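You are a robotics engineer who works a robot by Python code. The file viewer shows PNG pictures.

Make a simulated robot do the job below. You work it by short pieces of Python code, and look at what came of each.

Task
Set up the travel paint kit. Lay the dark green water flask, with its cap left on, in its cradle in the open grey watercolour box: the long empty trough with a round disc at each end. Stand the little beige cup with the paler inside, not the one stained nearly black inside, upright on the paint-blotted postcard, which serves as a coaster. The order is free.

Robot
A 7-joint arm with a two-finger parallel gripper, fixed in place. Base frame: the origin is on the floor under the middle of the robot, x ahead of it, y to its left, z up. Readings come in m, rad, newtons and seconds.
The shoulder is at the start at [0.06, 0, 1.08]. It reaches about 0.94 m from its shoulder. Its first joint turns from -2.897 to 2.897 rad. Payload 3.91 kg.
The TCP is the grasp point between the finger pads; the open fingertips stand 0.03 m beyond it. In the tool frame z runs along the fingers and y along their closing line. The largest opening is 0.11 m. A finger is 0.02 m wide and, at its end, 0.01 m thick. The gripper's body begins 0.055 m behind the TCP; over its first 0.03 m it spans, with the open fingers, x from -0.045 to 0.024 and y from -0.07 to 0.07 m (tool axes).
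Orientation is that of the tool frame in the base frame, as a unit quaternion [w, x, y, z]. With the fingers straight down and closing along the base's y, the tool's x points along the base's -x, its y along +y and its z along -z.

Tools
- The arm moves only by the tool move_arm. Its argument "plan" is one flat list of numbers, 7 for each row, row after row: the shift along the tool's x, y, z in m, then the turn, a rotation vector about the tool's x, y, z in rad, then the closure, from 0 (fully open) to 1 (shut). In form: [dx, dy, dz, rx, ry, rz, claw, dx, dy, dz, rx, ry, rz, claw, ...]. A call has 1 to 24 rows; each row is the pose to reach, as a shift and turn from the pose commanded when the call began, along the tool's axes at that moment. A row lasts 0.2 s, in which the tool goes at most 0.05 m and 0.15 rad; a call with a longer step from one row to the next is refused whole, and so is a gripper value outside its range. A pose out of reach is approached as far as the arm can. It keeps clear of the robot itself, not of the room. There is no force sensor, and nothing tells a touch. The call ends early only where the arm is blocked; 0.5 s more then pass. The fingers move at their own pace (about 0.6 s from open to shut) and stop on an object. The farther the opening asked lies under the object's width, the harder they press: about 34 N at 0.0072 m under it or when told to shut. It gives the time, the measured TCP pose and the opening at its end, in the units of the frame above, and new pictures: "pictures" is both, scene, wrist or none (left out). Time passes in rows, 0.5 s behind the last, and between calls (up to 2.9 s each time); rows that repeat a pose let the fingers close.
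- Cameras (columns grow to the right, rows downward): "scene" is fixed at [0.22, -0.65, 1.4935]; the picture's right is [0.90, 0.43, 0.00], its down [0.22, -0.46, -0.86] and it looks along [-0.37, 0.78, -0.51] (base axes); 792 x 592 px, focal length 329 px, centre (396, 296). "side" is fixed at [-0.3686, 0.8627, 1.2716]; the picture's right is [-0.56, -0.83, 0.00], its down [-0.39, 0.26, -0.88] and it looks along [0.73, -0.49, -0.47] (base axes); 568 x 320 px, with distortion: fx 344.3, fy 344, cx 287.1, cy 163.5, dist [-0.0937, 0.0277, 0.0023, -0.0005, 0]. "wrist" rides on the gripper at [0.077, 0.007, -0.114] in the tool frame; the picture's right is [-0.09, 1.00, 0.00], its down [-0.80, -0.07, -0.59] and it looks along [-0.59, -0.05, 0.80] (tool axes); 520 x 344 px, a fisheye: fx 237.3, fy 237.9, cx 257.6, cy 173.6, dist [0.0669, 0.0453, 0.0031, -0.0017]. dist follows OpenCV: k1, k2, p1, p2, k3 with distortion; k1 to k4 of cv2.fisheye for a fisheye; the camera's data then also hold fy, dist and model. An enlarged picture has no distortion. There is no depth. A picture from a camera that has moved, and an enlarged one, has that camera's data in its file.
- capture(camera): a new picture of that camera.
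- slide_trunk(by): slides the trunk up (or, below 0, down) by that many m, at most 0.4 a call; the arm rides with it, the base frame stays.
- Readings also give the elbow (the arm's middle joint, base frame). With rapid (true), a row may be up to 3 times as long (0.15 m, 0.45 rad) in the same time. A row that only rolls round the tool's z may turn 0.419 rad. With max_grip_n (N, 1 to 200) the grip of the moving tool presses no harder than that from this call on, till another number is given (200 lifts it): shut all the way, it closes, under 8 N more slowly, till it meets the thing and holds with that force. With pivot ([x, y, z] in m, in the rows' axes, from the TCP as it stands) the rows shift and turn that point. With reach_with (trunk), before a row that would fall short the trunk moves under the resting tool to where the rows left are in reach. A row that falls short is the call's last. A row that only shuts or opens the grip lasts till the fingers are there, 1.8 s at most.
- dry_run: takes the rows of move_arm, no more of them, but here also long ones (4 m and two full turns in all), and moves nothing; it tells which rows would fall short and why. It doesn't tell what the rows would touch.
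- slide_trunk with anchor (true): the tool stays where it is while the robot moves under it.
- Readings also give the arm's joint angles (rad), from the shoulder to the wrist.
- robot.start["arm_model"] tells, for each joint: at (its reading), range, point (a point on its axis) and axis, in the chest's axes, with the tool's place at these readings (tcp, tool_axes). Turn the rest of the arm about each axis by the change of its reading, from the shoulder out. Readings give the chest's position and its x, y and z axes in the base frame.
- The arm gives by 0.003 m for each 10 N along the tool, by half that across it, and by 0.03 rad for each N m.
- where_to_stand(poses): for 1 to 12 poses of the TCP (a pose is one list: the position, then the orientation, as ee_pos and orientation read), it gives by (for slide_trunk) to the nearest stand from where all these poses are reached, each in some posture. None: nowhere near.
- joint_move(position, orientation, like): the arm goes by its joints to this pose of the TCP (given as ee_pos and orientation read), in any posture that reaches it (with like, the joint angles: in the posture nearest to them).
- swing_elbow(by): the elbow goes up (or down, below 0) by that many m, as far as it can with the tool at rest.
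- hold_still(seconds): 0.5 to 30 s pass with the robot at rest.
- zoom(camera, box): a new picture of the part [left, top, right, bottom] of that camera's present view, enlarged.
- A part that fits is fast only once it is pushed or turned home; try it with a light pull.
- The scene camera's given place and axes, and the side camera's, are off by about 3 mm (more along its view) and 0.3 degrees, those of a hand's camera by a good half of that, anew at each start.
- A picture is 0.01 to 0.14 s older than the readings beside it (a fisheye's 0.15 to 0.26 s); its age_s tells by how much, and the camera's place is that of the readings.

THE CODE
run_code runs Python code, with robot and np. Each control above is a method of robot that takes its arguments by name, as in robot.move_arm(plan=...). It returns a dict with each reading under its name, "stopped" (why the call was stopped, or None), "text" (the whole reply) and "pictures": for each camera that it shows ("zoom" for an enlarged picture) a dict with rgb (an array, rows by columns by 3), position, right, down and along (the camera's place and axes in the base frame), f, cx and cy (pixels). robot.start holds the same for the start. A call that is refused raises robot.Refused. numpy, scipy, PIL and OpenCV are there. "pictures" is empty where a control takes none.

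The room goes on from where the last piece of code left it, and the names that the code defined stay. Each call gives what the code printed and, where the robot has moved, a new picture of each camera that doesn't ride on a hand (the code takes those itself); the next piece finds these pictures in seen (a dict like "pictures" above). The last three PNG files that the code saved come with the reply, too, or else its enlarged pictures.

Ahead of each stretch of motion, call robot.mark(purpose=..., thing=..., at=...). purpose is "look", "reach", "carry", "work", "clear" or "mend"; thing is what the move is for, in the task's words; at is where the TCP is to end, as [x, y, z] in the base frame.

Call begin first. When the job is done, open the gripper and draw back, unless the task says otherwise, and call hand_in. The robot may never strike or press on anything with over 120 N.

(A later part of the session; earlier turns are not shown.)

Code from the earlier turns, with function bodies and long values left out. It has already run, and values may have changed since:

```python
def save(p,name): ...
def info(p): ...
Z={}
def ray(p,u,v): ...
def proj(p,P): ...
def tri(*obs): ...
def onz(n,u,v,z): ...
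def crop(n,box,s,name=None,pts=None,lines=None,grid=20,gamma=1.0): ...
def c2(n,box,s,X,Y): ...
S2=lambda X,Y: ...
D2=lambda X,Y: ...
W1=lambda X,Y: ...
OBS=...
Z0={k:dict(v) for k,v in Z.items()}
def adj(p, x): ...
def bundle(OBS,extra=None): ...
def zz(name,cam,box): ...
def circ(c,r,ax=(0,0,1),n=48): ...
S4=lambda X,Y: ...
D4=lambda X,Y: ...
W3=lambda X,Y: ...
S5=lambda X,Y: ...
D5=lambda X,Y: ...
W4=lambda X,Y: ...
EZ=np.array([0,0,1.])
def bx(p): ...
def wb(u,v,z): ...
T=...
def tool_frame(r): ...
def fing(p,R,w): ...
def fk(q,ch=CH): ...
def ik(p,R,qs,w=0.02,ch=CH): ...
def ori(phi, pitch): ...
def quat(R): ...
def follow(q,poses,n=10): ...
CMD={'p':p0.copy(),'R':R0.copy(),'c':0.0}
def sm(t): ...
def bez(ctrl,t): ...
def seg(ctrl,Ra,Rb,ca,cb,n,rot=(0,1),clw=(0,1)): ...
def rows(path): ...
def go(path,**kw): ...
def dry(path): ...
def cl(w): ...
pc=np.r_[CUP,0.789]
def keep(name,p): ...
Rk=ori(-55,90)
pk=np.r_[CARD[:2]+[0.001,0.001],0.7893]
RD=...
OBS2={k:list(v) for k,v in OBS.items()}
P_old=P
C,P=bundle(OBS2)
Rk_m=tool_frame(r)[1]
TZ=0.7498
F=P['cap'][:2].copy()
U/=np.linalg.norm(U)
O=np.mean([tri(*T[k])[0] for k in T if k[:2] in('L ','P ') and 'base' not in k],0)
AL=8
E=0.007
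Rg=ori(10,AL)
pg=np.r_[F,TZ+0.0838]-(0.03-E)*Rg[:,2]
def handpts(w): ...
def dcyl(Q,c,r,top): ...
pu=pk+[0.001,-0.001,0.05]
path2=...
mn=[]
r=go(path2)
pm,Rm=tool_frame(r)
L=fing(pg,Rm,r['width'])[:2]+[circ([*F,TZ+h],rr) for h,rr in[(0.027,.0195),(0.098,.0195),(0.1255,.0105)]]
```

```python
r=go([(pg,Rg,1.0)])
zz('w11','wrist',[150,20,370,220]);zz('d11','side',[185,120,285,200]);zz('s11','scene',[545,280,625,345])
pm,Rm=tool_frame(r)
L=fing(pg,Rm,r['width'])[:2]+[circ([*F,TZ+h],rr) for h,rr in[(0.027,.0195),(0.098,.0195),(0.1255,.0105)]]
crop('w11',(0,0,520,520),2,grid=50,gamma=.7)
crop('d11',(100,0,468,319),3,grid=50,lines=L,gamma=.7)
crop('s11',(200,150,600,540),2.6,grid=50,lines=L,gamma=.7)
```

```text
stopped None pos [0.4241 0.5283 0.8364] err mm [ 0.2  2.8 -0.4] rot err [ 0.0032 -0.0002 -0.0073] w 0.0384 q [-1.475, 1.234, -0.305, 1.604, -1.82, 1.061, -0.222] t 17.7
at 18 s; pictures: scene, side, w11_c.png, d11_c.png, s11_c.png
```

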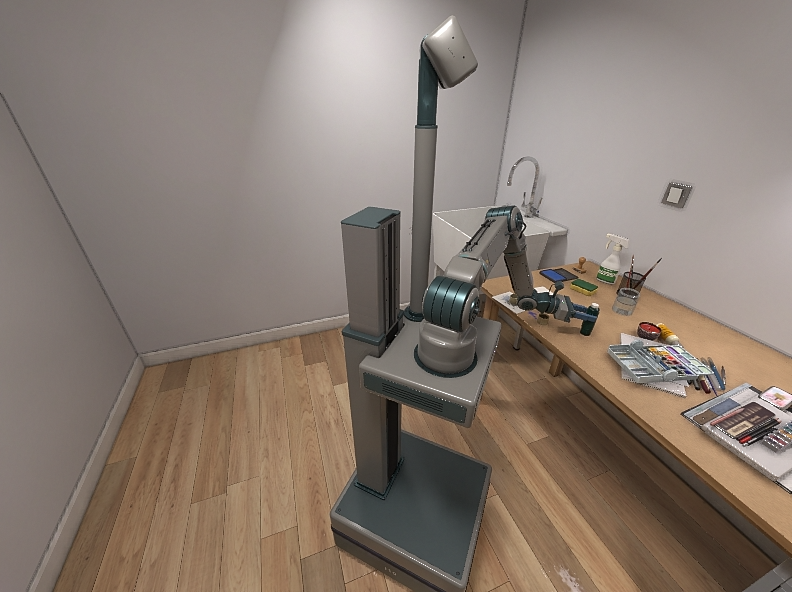

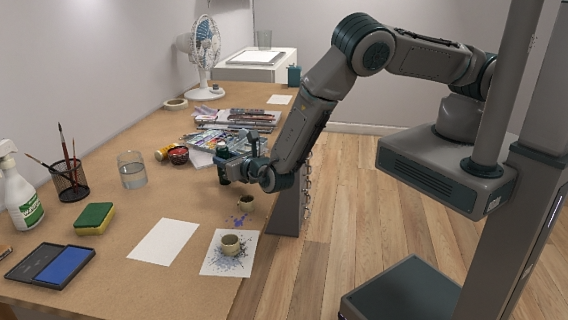

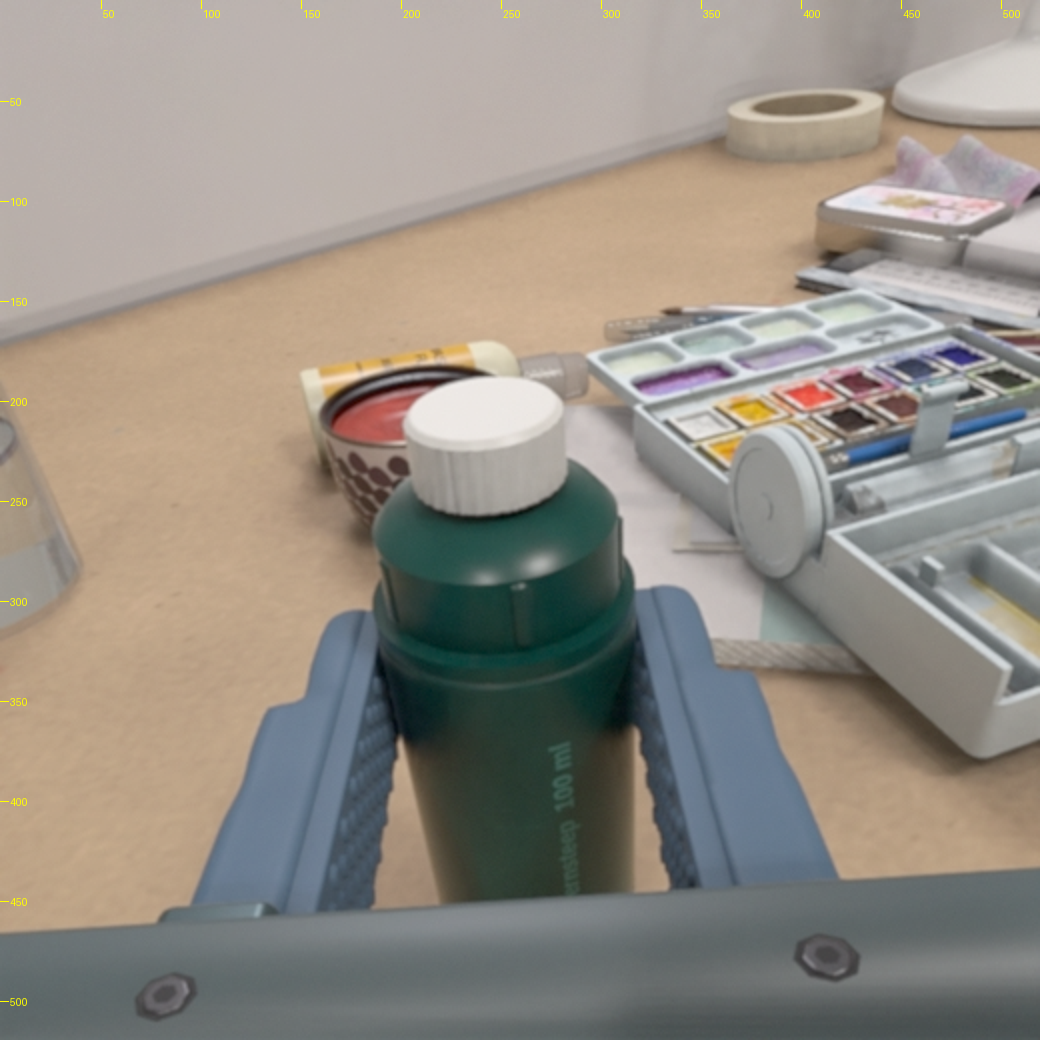

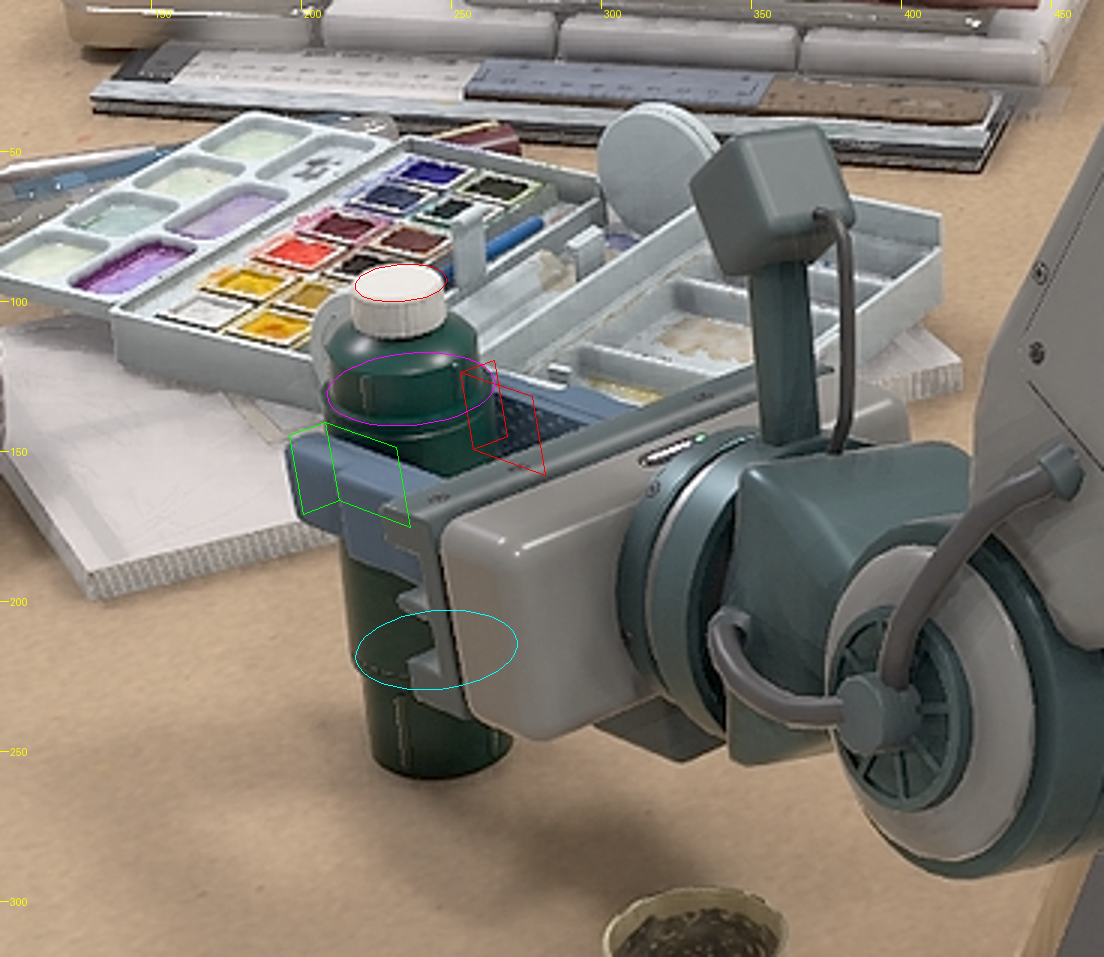

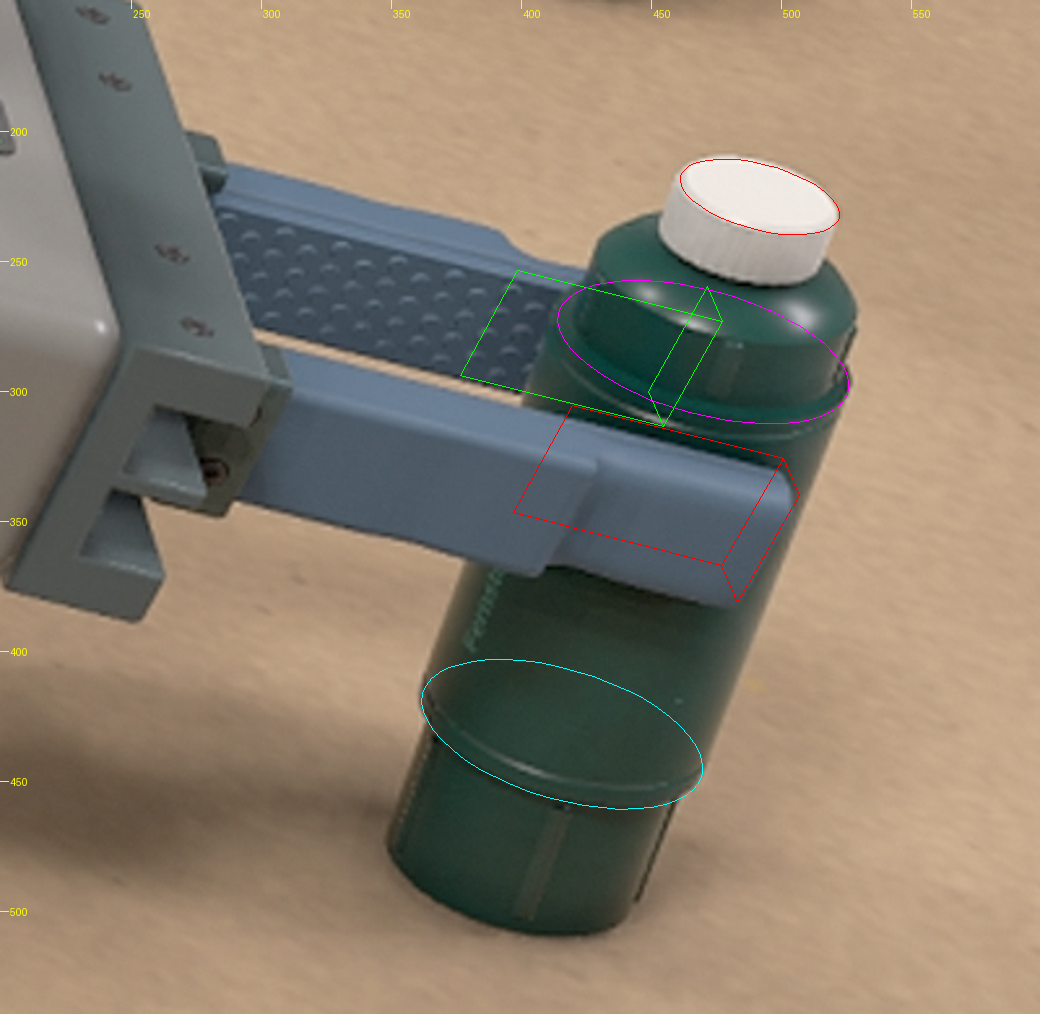

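```python
fc0=np.r_[F,TZ+0.0627]
pg_act=pg+np.array([-0.0003,0.001,-0.001])
fc_t=Rg.T@(fc0-pg_act);fc_t[1]=0;fa_t=Rg.T@EZ;print(fc_t,fa_t)
PH=np.degrees(np.arctan2(-U[1],-U[0]))
Rp=ori(PH,90+AL);print(Rp@fa_t,-U)
fc_h=wb(0,0,0.826)
c0=pg+Rg@fc_t
raw=seg([c0,c0+[0,0,0.13],c0+[0.04,-0.03,0.13],fc_h+[0,0,0.11],fc_h+[0,0,0.05],fc_h],Rg,Rp,1,1,24,rot=(0.1,0.95))
path3=[(c-R_@fc_t,R_,1.0) for c,R_,_ in raw]
print(rows(path3)[1])
def flaskpts(c,a): return np.vstack([circ(c+a*h,rr,a,16) for h,rr in[(-.0627,.0175),(-.0355,.0195),(.0355,.0195),(.0627,.0105)]])
for (c,R_,_),(p_,_,_) in zip(raw,path3):
    Q=flaskpts(c,R_@fa_t);H=p_+handpts(0.04)@R_.T
    print(bx(c),'flask min z',Q[:,2].min().round(3),'hand min z',H[:,2].min().round(3))
dry(path3)
```

```text
[-0.01988744  0.          0.02591799] [ 0.99026807  0.         -0.1391731 ]
[ 4.89926899e-01 -8.71763520e-01  9.47509553e-17] [ 0.4899269  -0.87176352 -0.        ]
[0.027 0.14 ]
[ 189.  -100.9  816.8] flask min z 0.754 hand min z 0.803
[ 188.9 -100.8  825.8] flask min z 0.763 hand min z 0.812
[ 188.2 -100.5  839.1] flask min z 0.776 hand min z 0.826
[186.4 -99.7 855. ] flask min z 0.792 hand min z 0.842
[182.8 -97.9 871.6] flask min z 0.808 hand min z 0.86
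[176.7 -95.  887.5] flask min z 0.823 hand min z 0.878
[167.6 -90.4 901.4] flask min z 0.836 hand min z 0.895
[155.1 -84.  912.5] flask min z 0.848 hand min z 0.911
[139.4 -75.8 920.3] flask min z 0.856 hand min z 0.92
[121.  -66.  924.6] flask min z 0.861 hand min z 0.923
[100.8 -55.3 925.4] flask min z 0.864 hand min z 0.922
[ 80.2 -44.2 922.9] flask min z 0.865 hand min z 0.917
[ 60.5 -33.4 917.5] flask min z 0.864 hand min z 0.911
[ 42.9 -23.8 909.6] flask min z 0.86 hand min z 0.902
[ 28.3 -15.7 899.8] flask min z 0.855 hand min z 0.892
[ 17.1  -9.5 888.8] flask min z 0.85 hand min z 0.881
[  9.3  -5.2 877.1] flask min z 0.843 hand min z 0.869
[  4.4  -2.5 865.4] flask min z 0.836 hand min z 0.858
[  1.7  -1.  854.5] flask min z 0.829 hand min z 0.847
[ 5.000e-01 -3.000e-01  8.448e+02] flask min z 0.823 hand min z 0.837
[ 1.000e-01 -1.000e-01  8.369e+02] flask min z 0.816 hand min z 0.829
[  0.  -0. 831.] flask min z 0.811 hand min z 0.823
[  0.   -0.  827.3] flask min z 0.808 hand min z 0.819
[  0.   0. 826.] flask min z 0.807 hand min z 0.818
max step [0.027 0.14 ]
every row is in reach
at 18 s; pictures: scene, side
```

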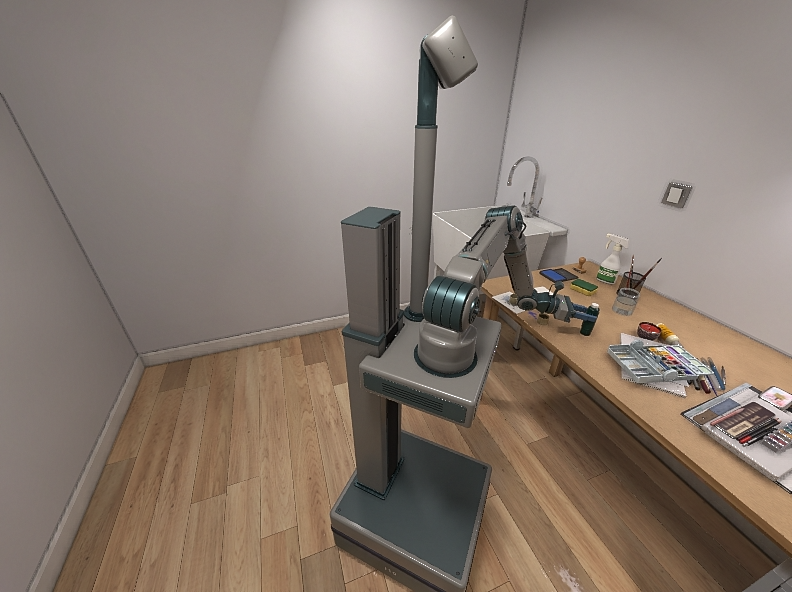

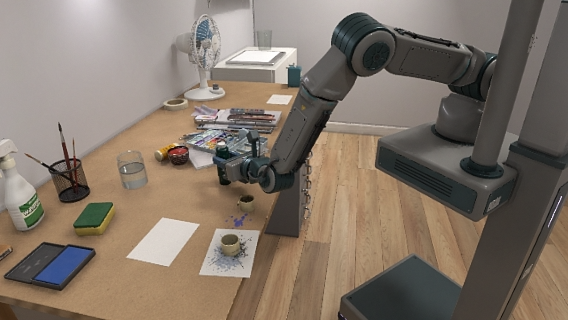

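```python
robot.mark(purpose='carry',thing='dark green water flask',at=[float(a) for a in wb(0,0,0.797)-Rp@fc_t])
r=go(path3)
def fl(c,a): return [circ(c+a*h,rr,a) for h,rr in[(-.0627,.0175),(-.0355,.0195),(.0355,.0195),(.0627,.0105)]]
def look(i,c,a=None,overlay=True):
    a=-U if a is None else a
    zz('w%d'%i,'wrist',[160,20,360,220]);zz('d%d'%i,'side',[200,115,275,165]);zz('s%d'%i,'scene',[615,322,695,387])
    L=fl(c,a) if overlay else None
    crop('w%d'%i,(0,0,520,520),2.2,grid=50,gamma=.7,lines=L)
    crop('d%d'%i,(40,0,540,319),2.5,grid=50,lines=L,gamma=.7)
    crop('s%d'%i,(50,0,750,592),1.7,grid=50,lines=L,gamma=.7)
look(12,fc_h)
```

```text
stopped None pos [0.6403 0.3914 0.8478] err mm [ 1.8 -2.4 -1.1] rot err [-0.0034 -0.0008 -0.0003] w 0.0 q [-0.387, 1.251, 0.449, 0.831, -0.323, 1.108, -1.4] t 22.8
at 23 s; pictures: scene, side, w12_c.png, d12_c.png, s12_c.png
```

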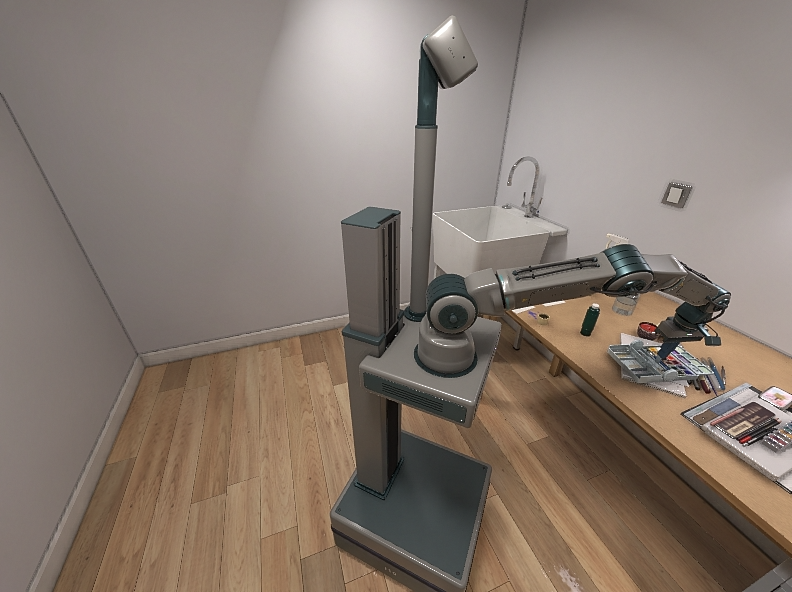

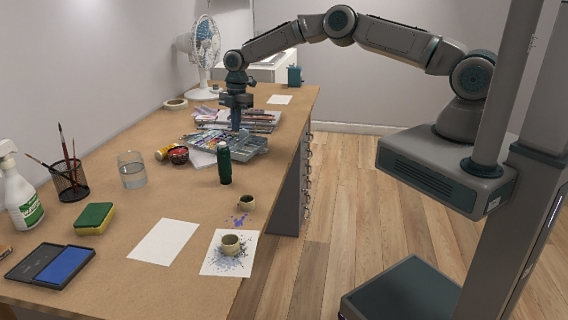

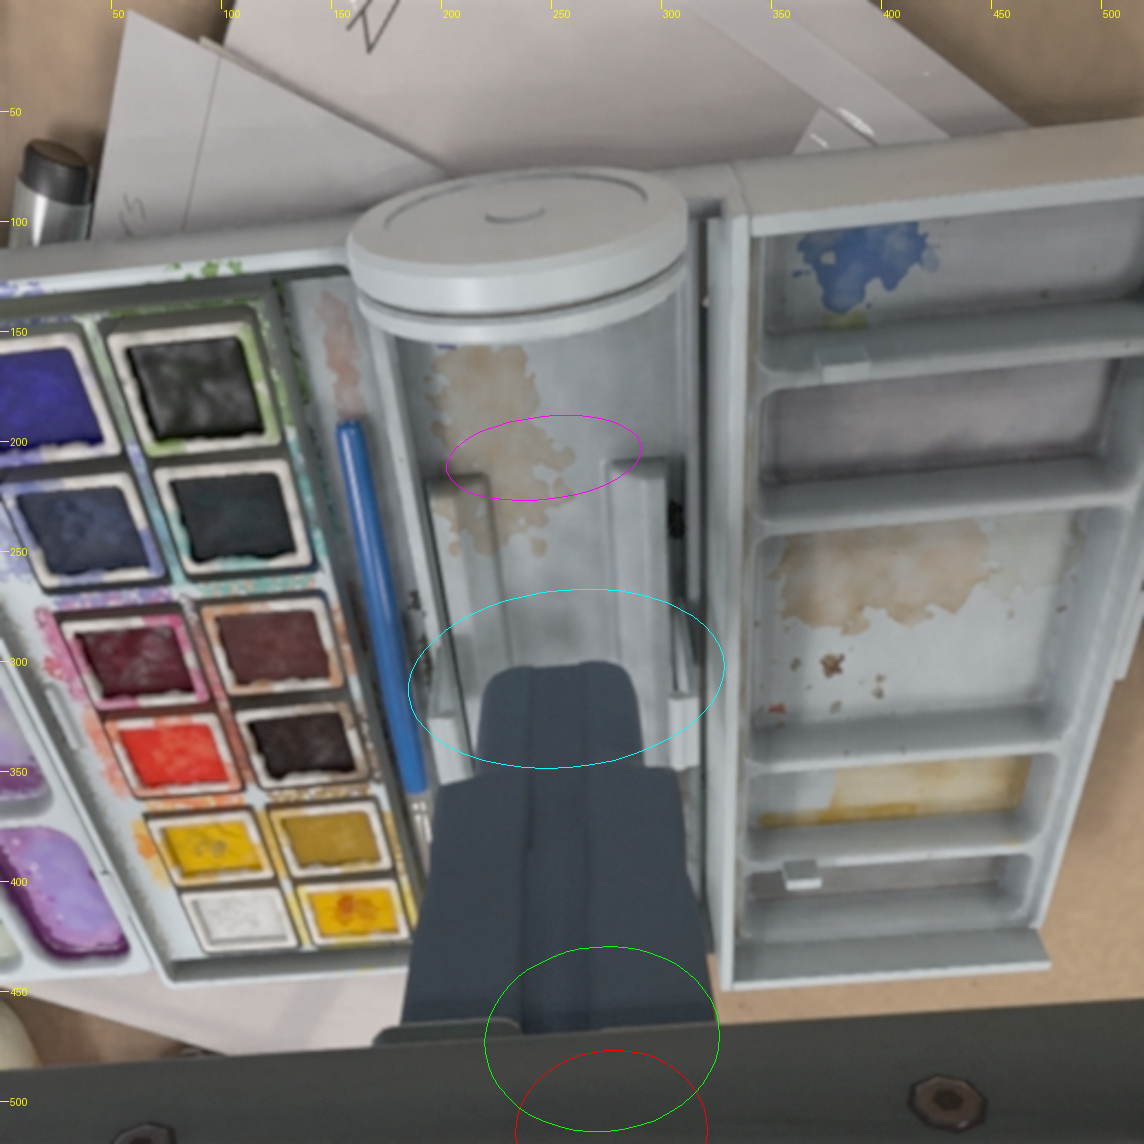

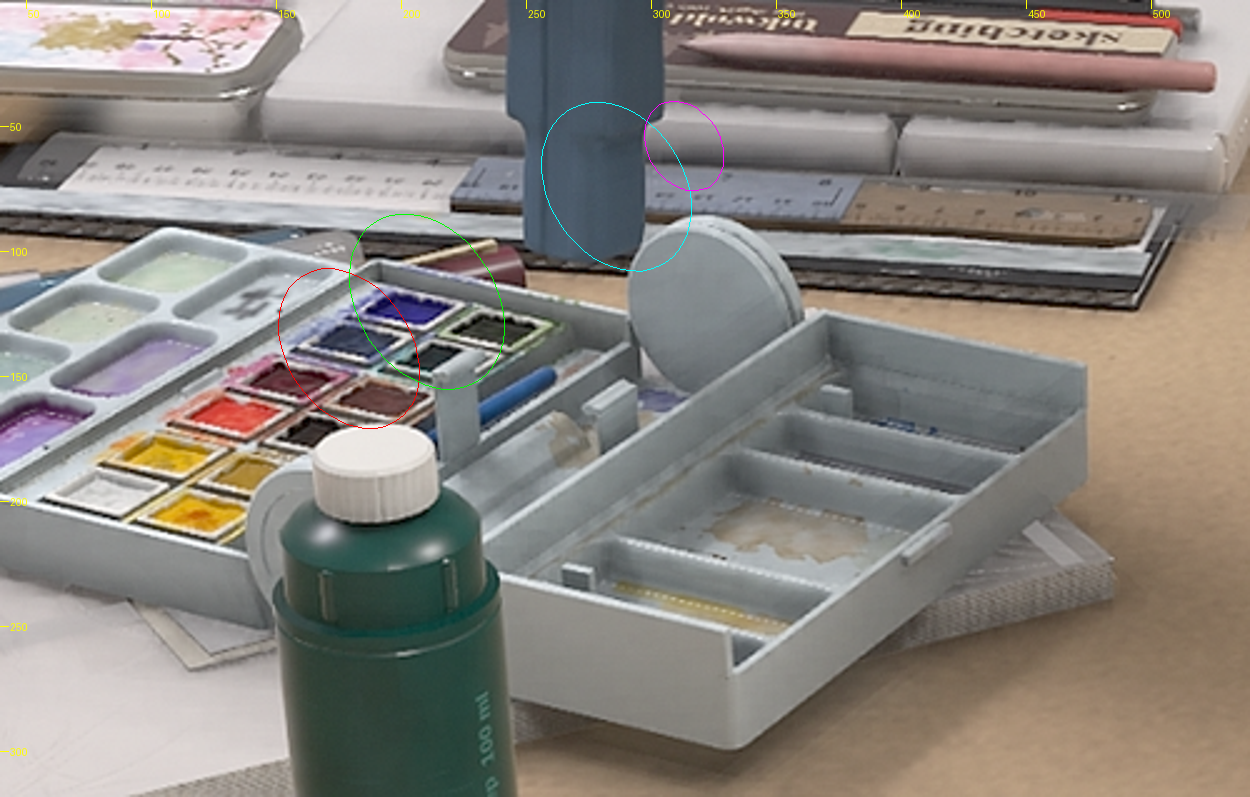

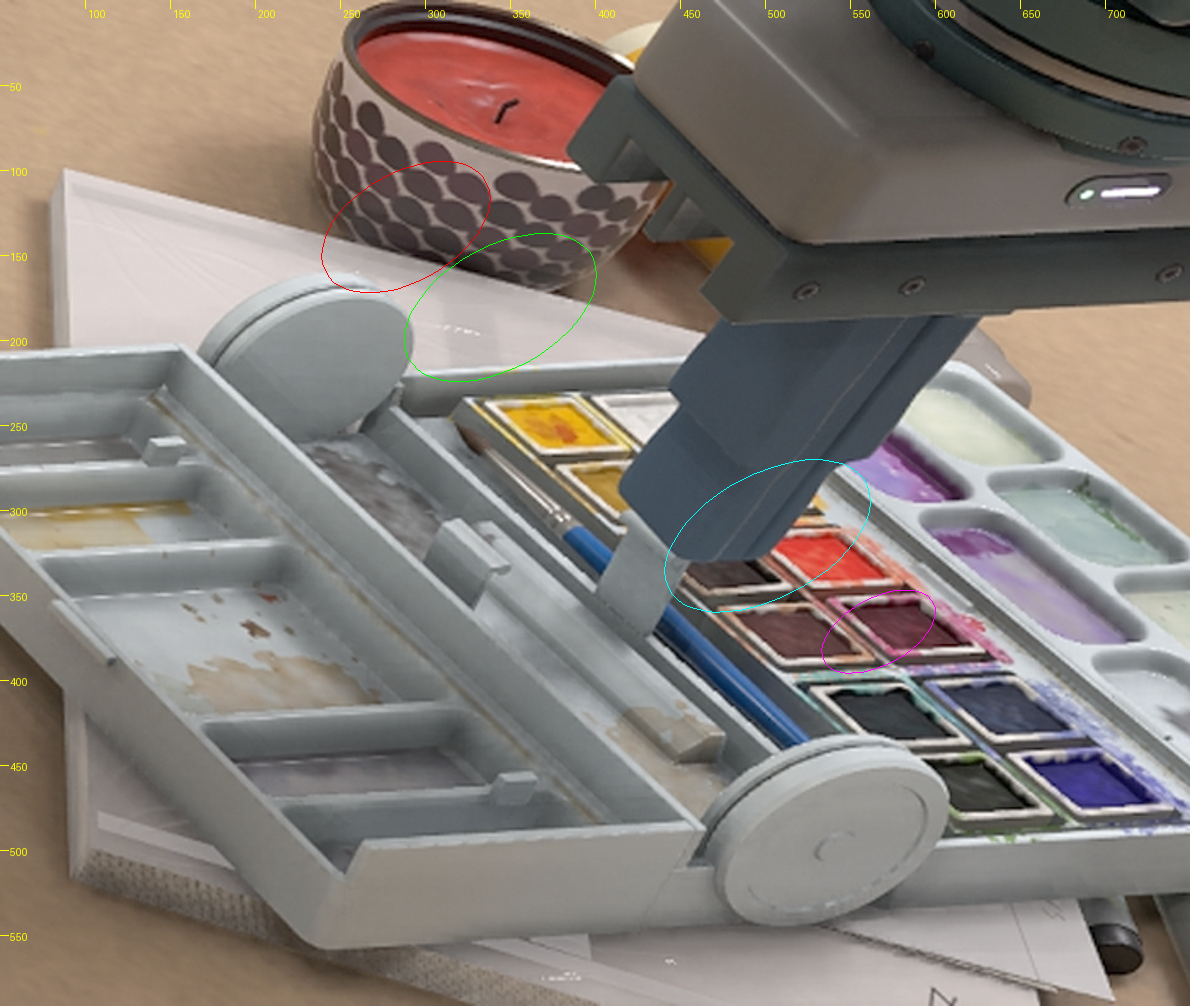

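```python
zz('s13','scene',[570,296,615,341]);zz('d13','side',[200,135,250,190])
L=[circ([*F,TZ+h],rr) for h,rr in[(0,.0175),(0.027,.0195),(0.098,.0195),(0.1255,.0105)]]
crop('s13',(100,0,700,592),1.6,gamma=0.6,grid=50,lines=L)
crop('d13',(150,0,420,319),3,gamma=0.6,lines=L)
zz('w13','wrist',[225,110,295,180])
crop('w13',(0,0,520,520),2,gamma=0.55,grid=50)
print(r['text'])
```

```text
clock: 22.8
ee_pos: [0.6403, 0.3914, 0.8478]
orientation: [-0.034, 0.861, -0.504, -0.059]
width: 0.0
joint angles: [-0.387, 1.251, 0.449, 0.831, -0.323, 1.108, -1.4]
elbow: [0.398, 0.1555, 1.1699]
joints allow a turn about the tool's z of: [4.887, -1.745]
trunk travel left (down, up): [-0.525, 0.085]
chest position: [0.0005, 0.0, 1.0807]
chest axes: [[1.0, 0.0, -0.0001], [0.0, 1.0, -0.0002], [0.0001, 0.0002, 1.0]]
at 23 s; pictures: d13_c.png, w13.png, w13_c.png
```

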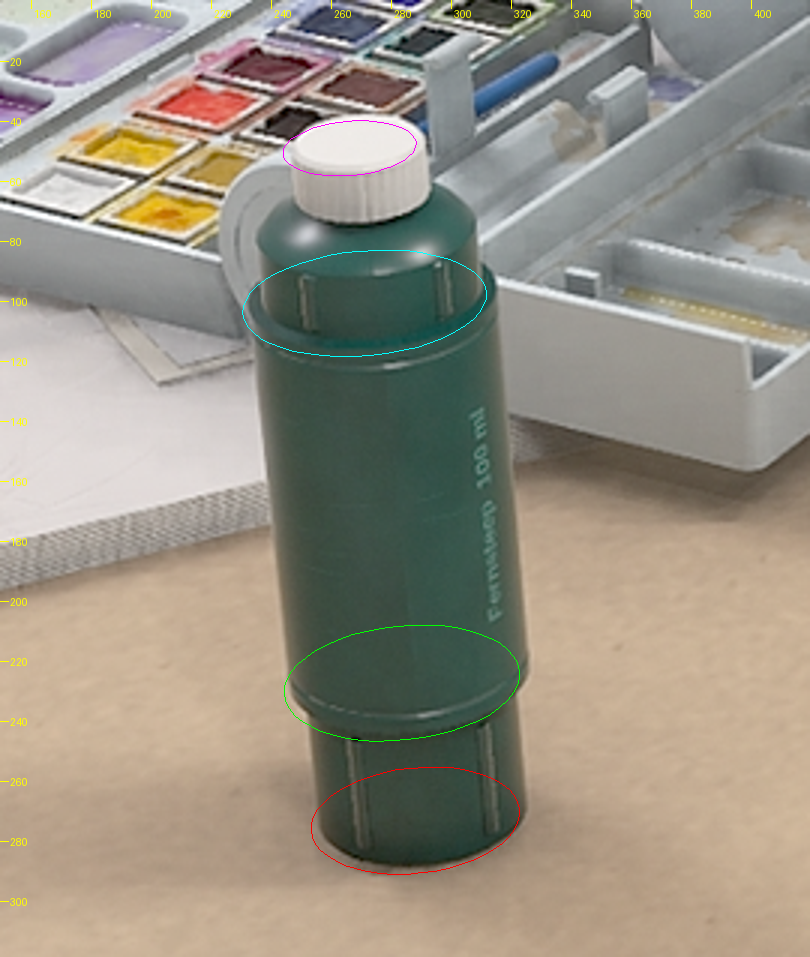

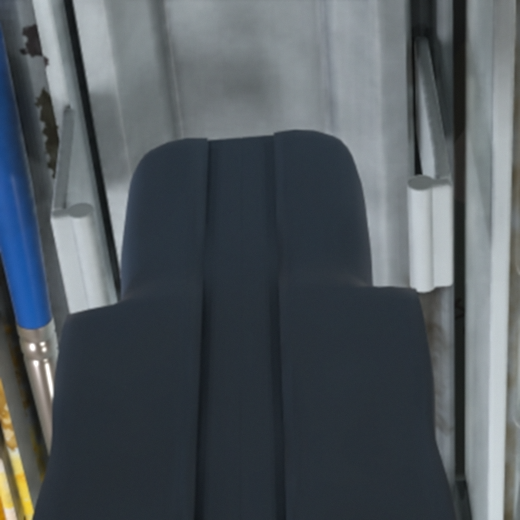

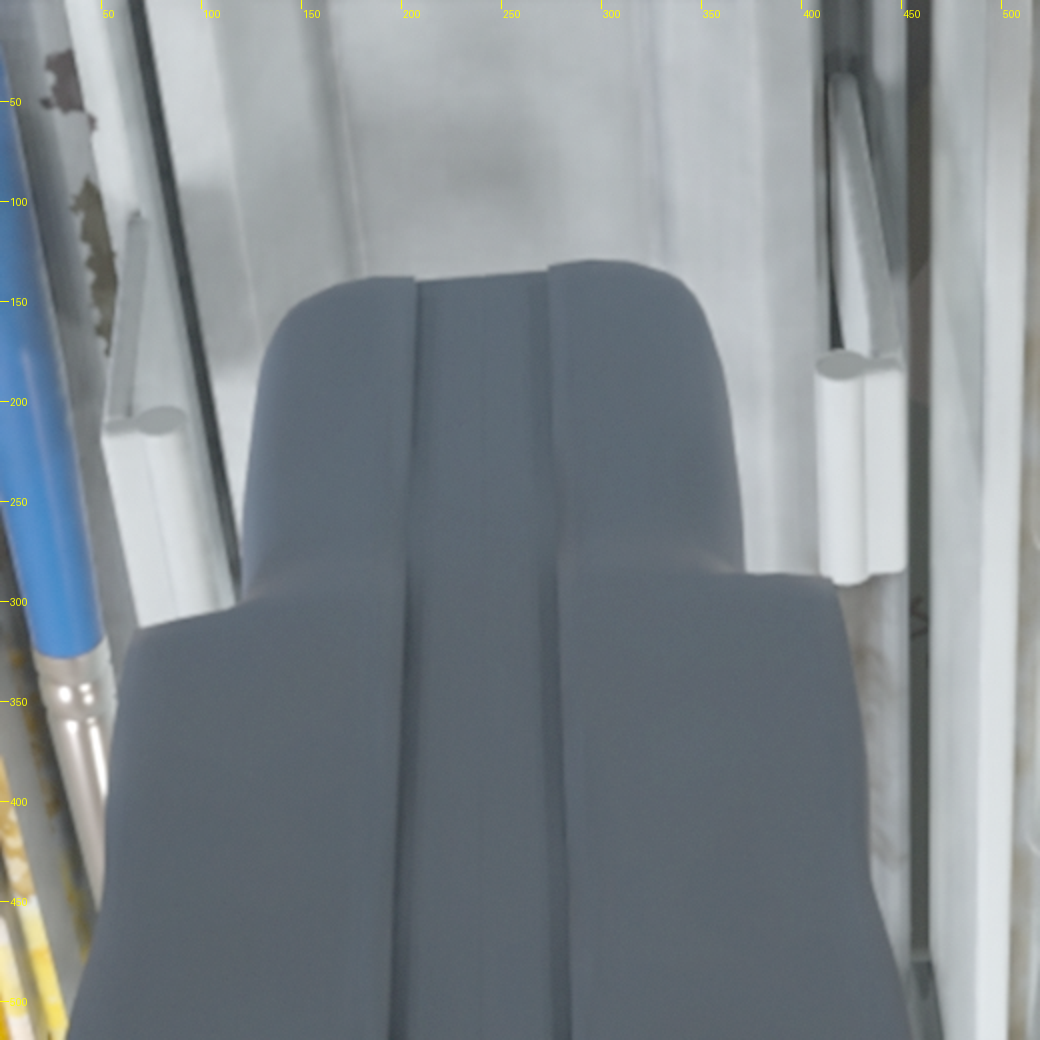

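```python
crop('s13',(100,0,700,592),1.6,gamma=0.6,grid=50,lines=L)
zz('s14','scene',[485,270,615,350]);zz('d14','side',[180,130,300,280])
```

```text
at 23 s; pictures: s13_c.png, s14.png, d14.png
```

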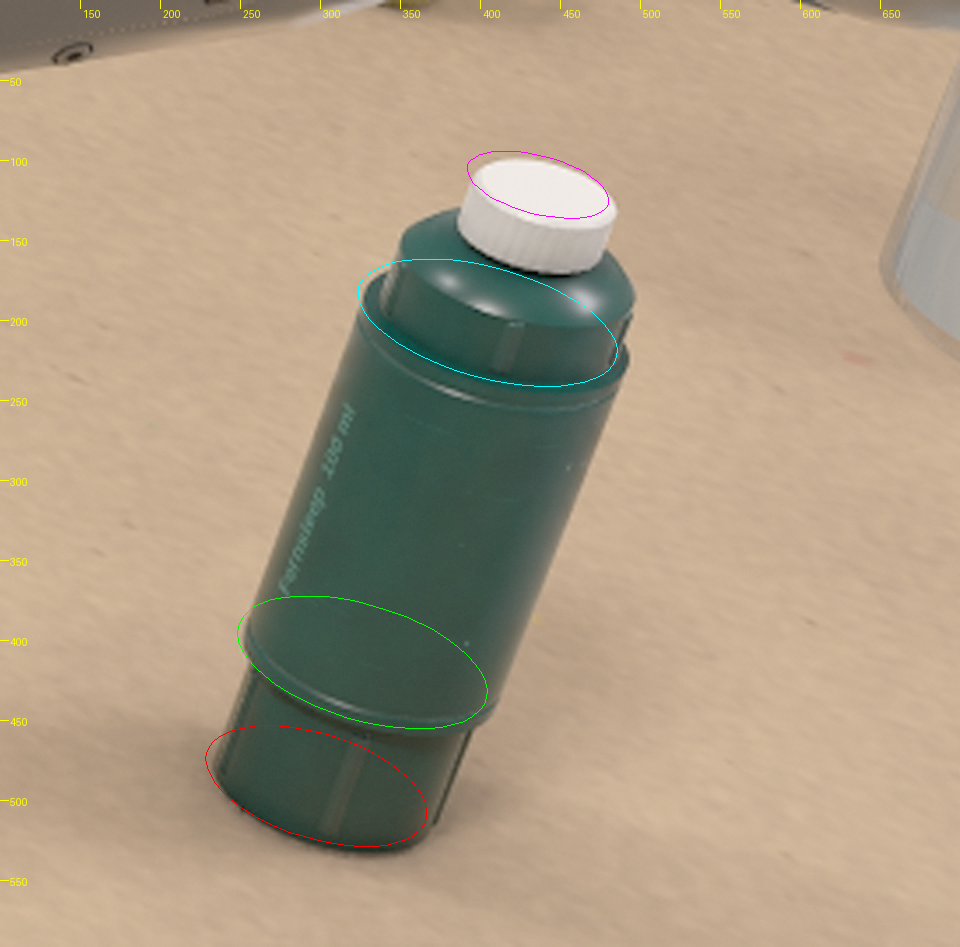

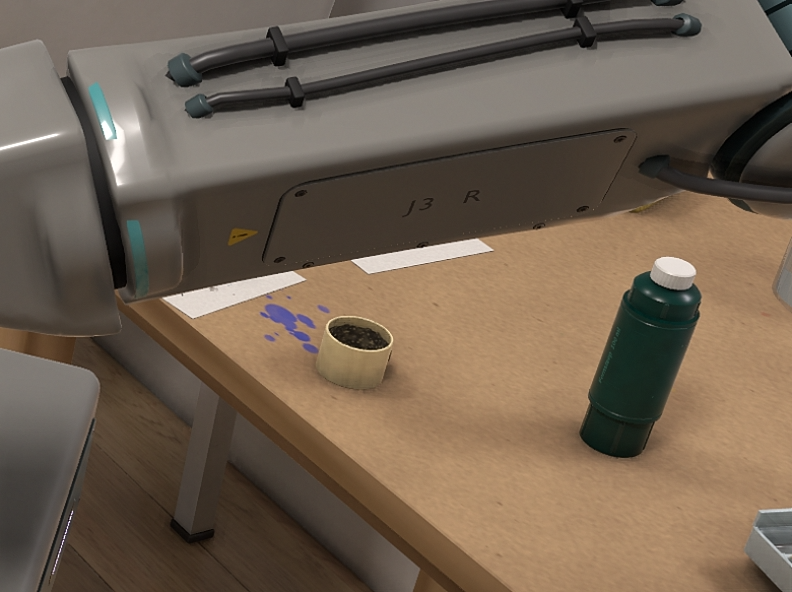

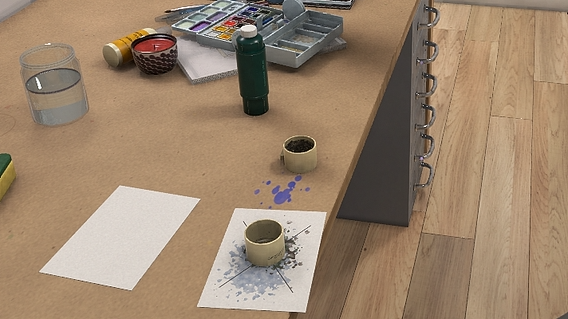

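```python
capn,e=tri(c2('s13',(100,0),1.6,544,193),c2('d13',(150,0),3,359,143));print(capn,e)
F=capn[:2].copy()
# clips and box as the wrist camera sees them from above
for n in['w12','w13']:
    Z0[n]=dict(Z0[n]);Z0[n]['position']=np.array(Z0[n]['position'])+(CMD['p']-np.array(r['ee_pos']))*0.6;Z[n]=adj(Z0[n],C[2])
for nm,X,Y in[('P bead A',163,420),('L bead A',840,365),('L bead B',845,575),('P in',187,420),('L in',815,365)]:
    print(nm,bx(onz('w13',X/2-.5,Y/2-.5,0.7937)))
E=0.0115
Rg=ori(10,AL);pg=np.r_[F,TZ+0.0845]-(0.03-E)*Rg[:,2]+np.array([0,-0.001,0])
ph=CMD['p'].copy()
pre=pg-0.09*Rg[:,2]
path4=seg([ph,ph+[0,0,0.14],np.array([0.50,0.40,1.0]),np.array([0.30,0.47,0.95]),pg-0.16*Rg[:,2],pg-0.07*Rg[:,2],pg],Rp,Rg,1,cl(0.07),24,rot=(0.0,0.85),clw=(0.15,0.5))
print(rows(path4)[1])
def handpts(w):
    A=[(x,y,z) for x in(-.045,-.01,.024) for y in np.linspace(-.07,.07,7) for z in(-.055,-.08,-.1)]
    A+=[(x,s*(w/2+t),z) for x in(-.01,.01) for s in(1,-1) for t in(0,.012) for z in np.linspace(.03,-.05,9)]
    A+=[(x,y,z) for x in(-.05,0,.05) for y in(-.06,0,.06) for z in(-.15,-.205)]+[(.1,.007,-.114)]
    return np.array(A)
for p_,R_,c_ in path4:
    Q=p_+handpts(0.11*(1-c_))@R_.T
    print(p_.round(3),'min z',Q[:,2].min().round(3),'cup',dcyl(Q,pk[:2],.026,.779).round(3),'dark',dcyl(Q,P['dcup'][:2],.026,.779).round(3),'flask',dcyl(Q,F,.02,.876).round(3))
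dry(path4)
```

```text
[0.4473 0.5273 0.8752] [0.1, 0.1]
P bead A [ -5.5  20.5 793.7]
L bead A [ -5.6 -16.4 793.7]
L bead B [  8.8 -16.5 793.7]
P in [ -5.4  19.2 793.7]
L in [ -5.7 -15.1 793.7]
[0.041 0.14 ]
[0.638 0.394 0.853] min z 0.822 cup 0.456 dark 0.305 flask 0.16
[0.638 0.394 0.865] min z 0.834 cup 0.457 dark 0.308 flask 0.161
[0.635 0.394 0.882] min z 0.85 cup 0.458 dark 0.31 flask 0.163
[0.628 0.395 0.901] min z 0.87 cup 0.456 dark 0.311 flask 0.165
[0.615 0.396 0.921] min z 0.888 cup 0.45 dark 0.308 flask 0.164
[0.595 0.399 0.938] min z 0.903 cup 0.438 dark 0.3 flask 0.16
[0.567 0.404 0.951] min z 0.914 cup 0.419 dark 0.286 flask 0.149
[0.533 0.411 0.958] min z 0.92 cup 0.395 dark 0.266 flask 0.134
[0.495 0.42  0.959] min z 0.92 cup 0.365 dark 0.243 flask 0.106
[0.455 0.431 0.955] min z 0.915 cup 0.326 dark 0.215 flask 0.078
[0.418 0.443 0.945] min z 0.906 cup 0.283 dark 0.187 flask 0.057
[0.385 0.456 0.931] min z 0.894 cup 0.238 dark 0.159 flask 0.045
[0.361 0.468 0.915] min z 0.881 cup 0.198 dark 0.133 flask 0.047
[0.346 0.48  0.899] min z 0.868 cup 0.163 dark 0.109 flask 0.053
[0.34  0.489 0.883] min z 0.853 cup 0.135 dark 0.087 flask 0.056
[0.344 0.498 0.87 ] min z 0.837 cup 0.114 dark 0.067 flask 0.054
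[0.354 0.505 0.859] min z 0.824 cup 0.101 dark 0.051 flask 0.048
[0.368 0.51  0.851] min z 0.815 cup 0.093 dark 0.039 flask 0.038
[0.383 0.514 0.846] min z 0.809 cup 0.091 dark 0.031 flask 0.027
[0.398 0.517 0.842] min z 0.805 cup 0.09 dark 0.028 flask 0.019
[0.411 0.52  0.84 ] min z 0.803 cup 0.088 dark 0.027 flask 0.014
[0.421 0.522 0.838] min z 0.801 cup 0.088 dark 0.027 flask 0.014
[0.427 0.523 0.837] min z 0.8 cup 0.089 dark 0.028 flask 0.014
[0.429 0.523 0.837] min z 0.8 cup 0.089 dark 0.027 flask 0.014
max step [0.041 0.14 ]
every row is in reach
at 23 s; pictures: scene, side
```

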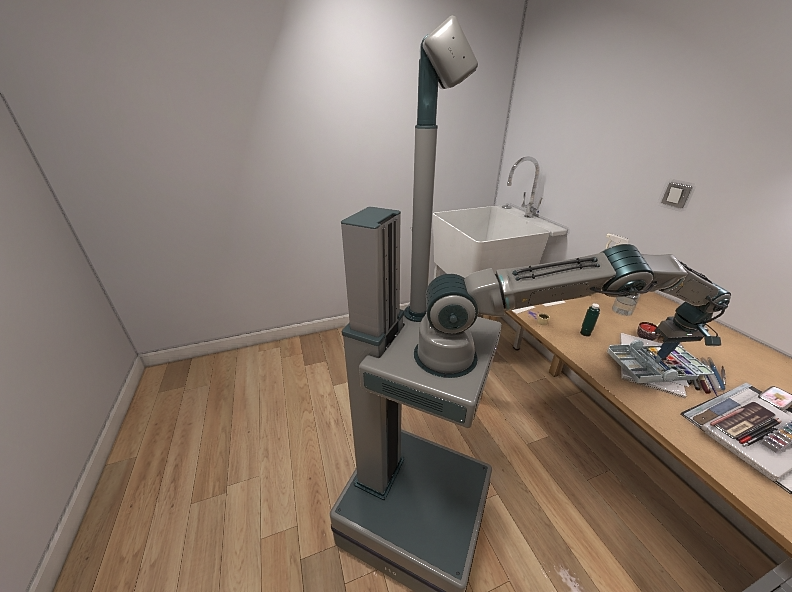

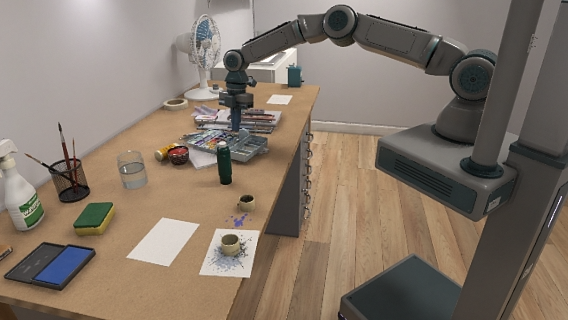

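```python
robot.mark(purpose='mend',thing='dark green water flask',at=[float(a) for a in pg])
r=go(path4,max_grip_n=200)
zz('w15','wrist',[150,20,370,220]);zz('d15','side',[185,120,285,200]);zz('s15','scene',[545,280,625,345])
pm,Rm=tool_frame(r)
L=fing(pg,Rm,r['width'])[:2]+[circ([*F,TZ+h],rr) for h,rr in[(0.027,.0195),(0.098,.0195),(0.1255,.0105)]]
crop('w15',(0,0,520,520),2,grid=50,gamma=.7)
crop('d15',(100,0,468,319),3,grid=50,lines=L,gamma=.7)
crop('s15',(200,150,600,540),2.6,grid=50,lines=L,gamma=.7)
```

```text
stopped None pos [0.4295 0.5239 0.8349] err mm [ 0.2  0.8 -2. ] rot err [ 0.0004  0.0039 -0.0014] w 0.0696 q [-1.461, 1.23, -0.304, 1.613, -1.84, 1.058, -0.211] t 27.9
at 28 s; pictures: scene, side, w15_c.png, d15_c.png, s15_c.png
```

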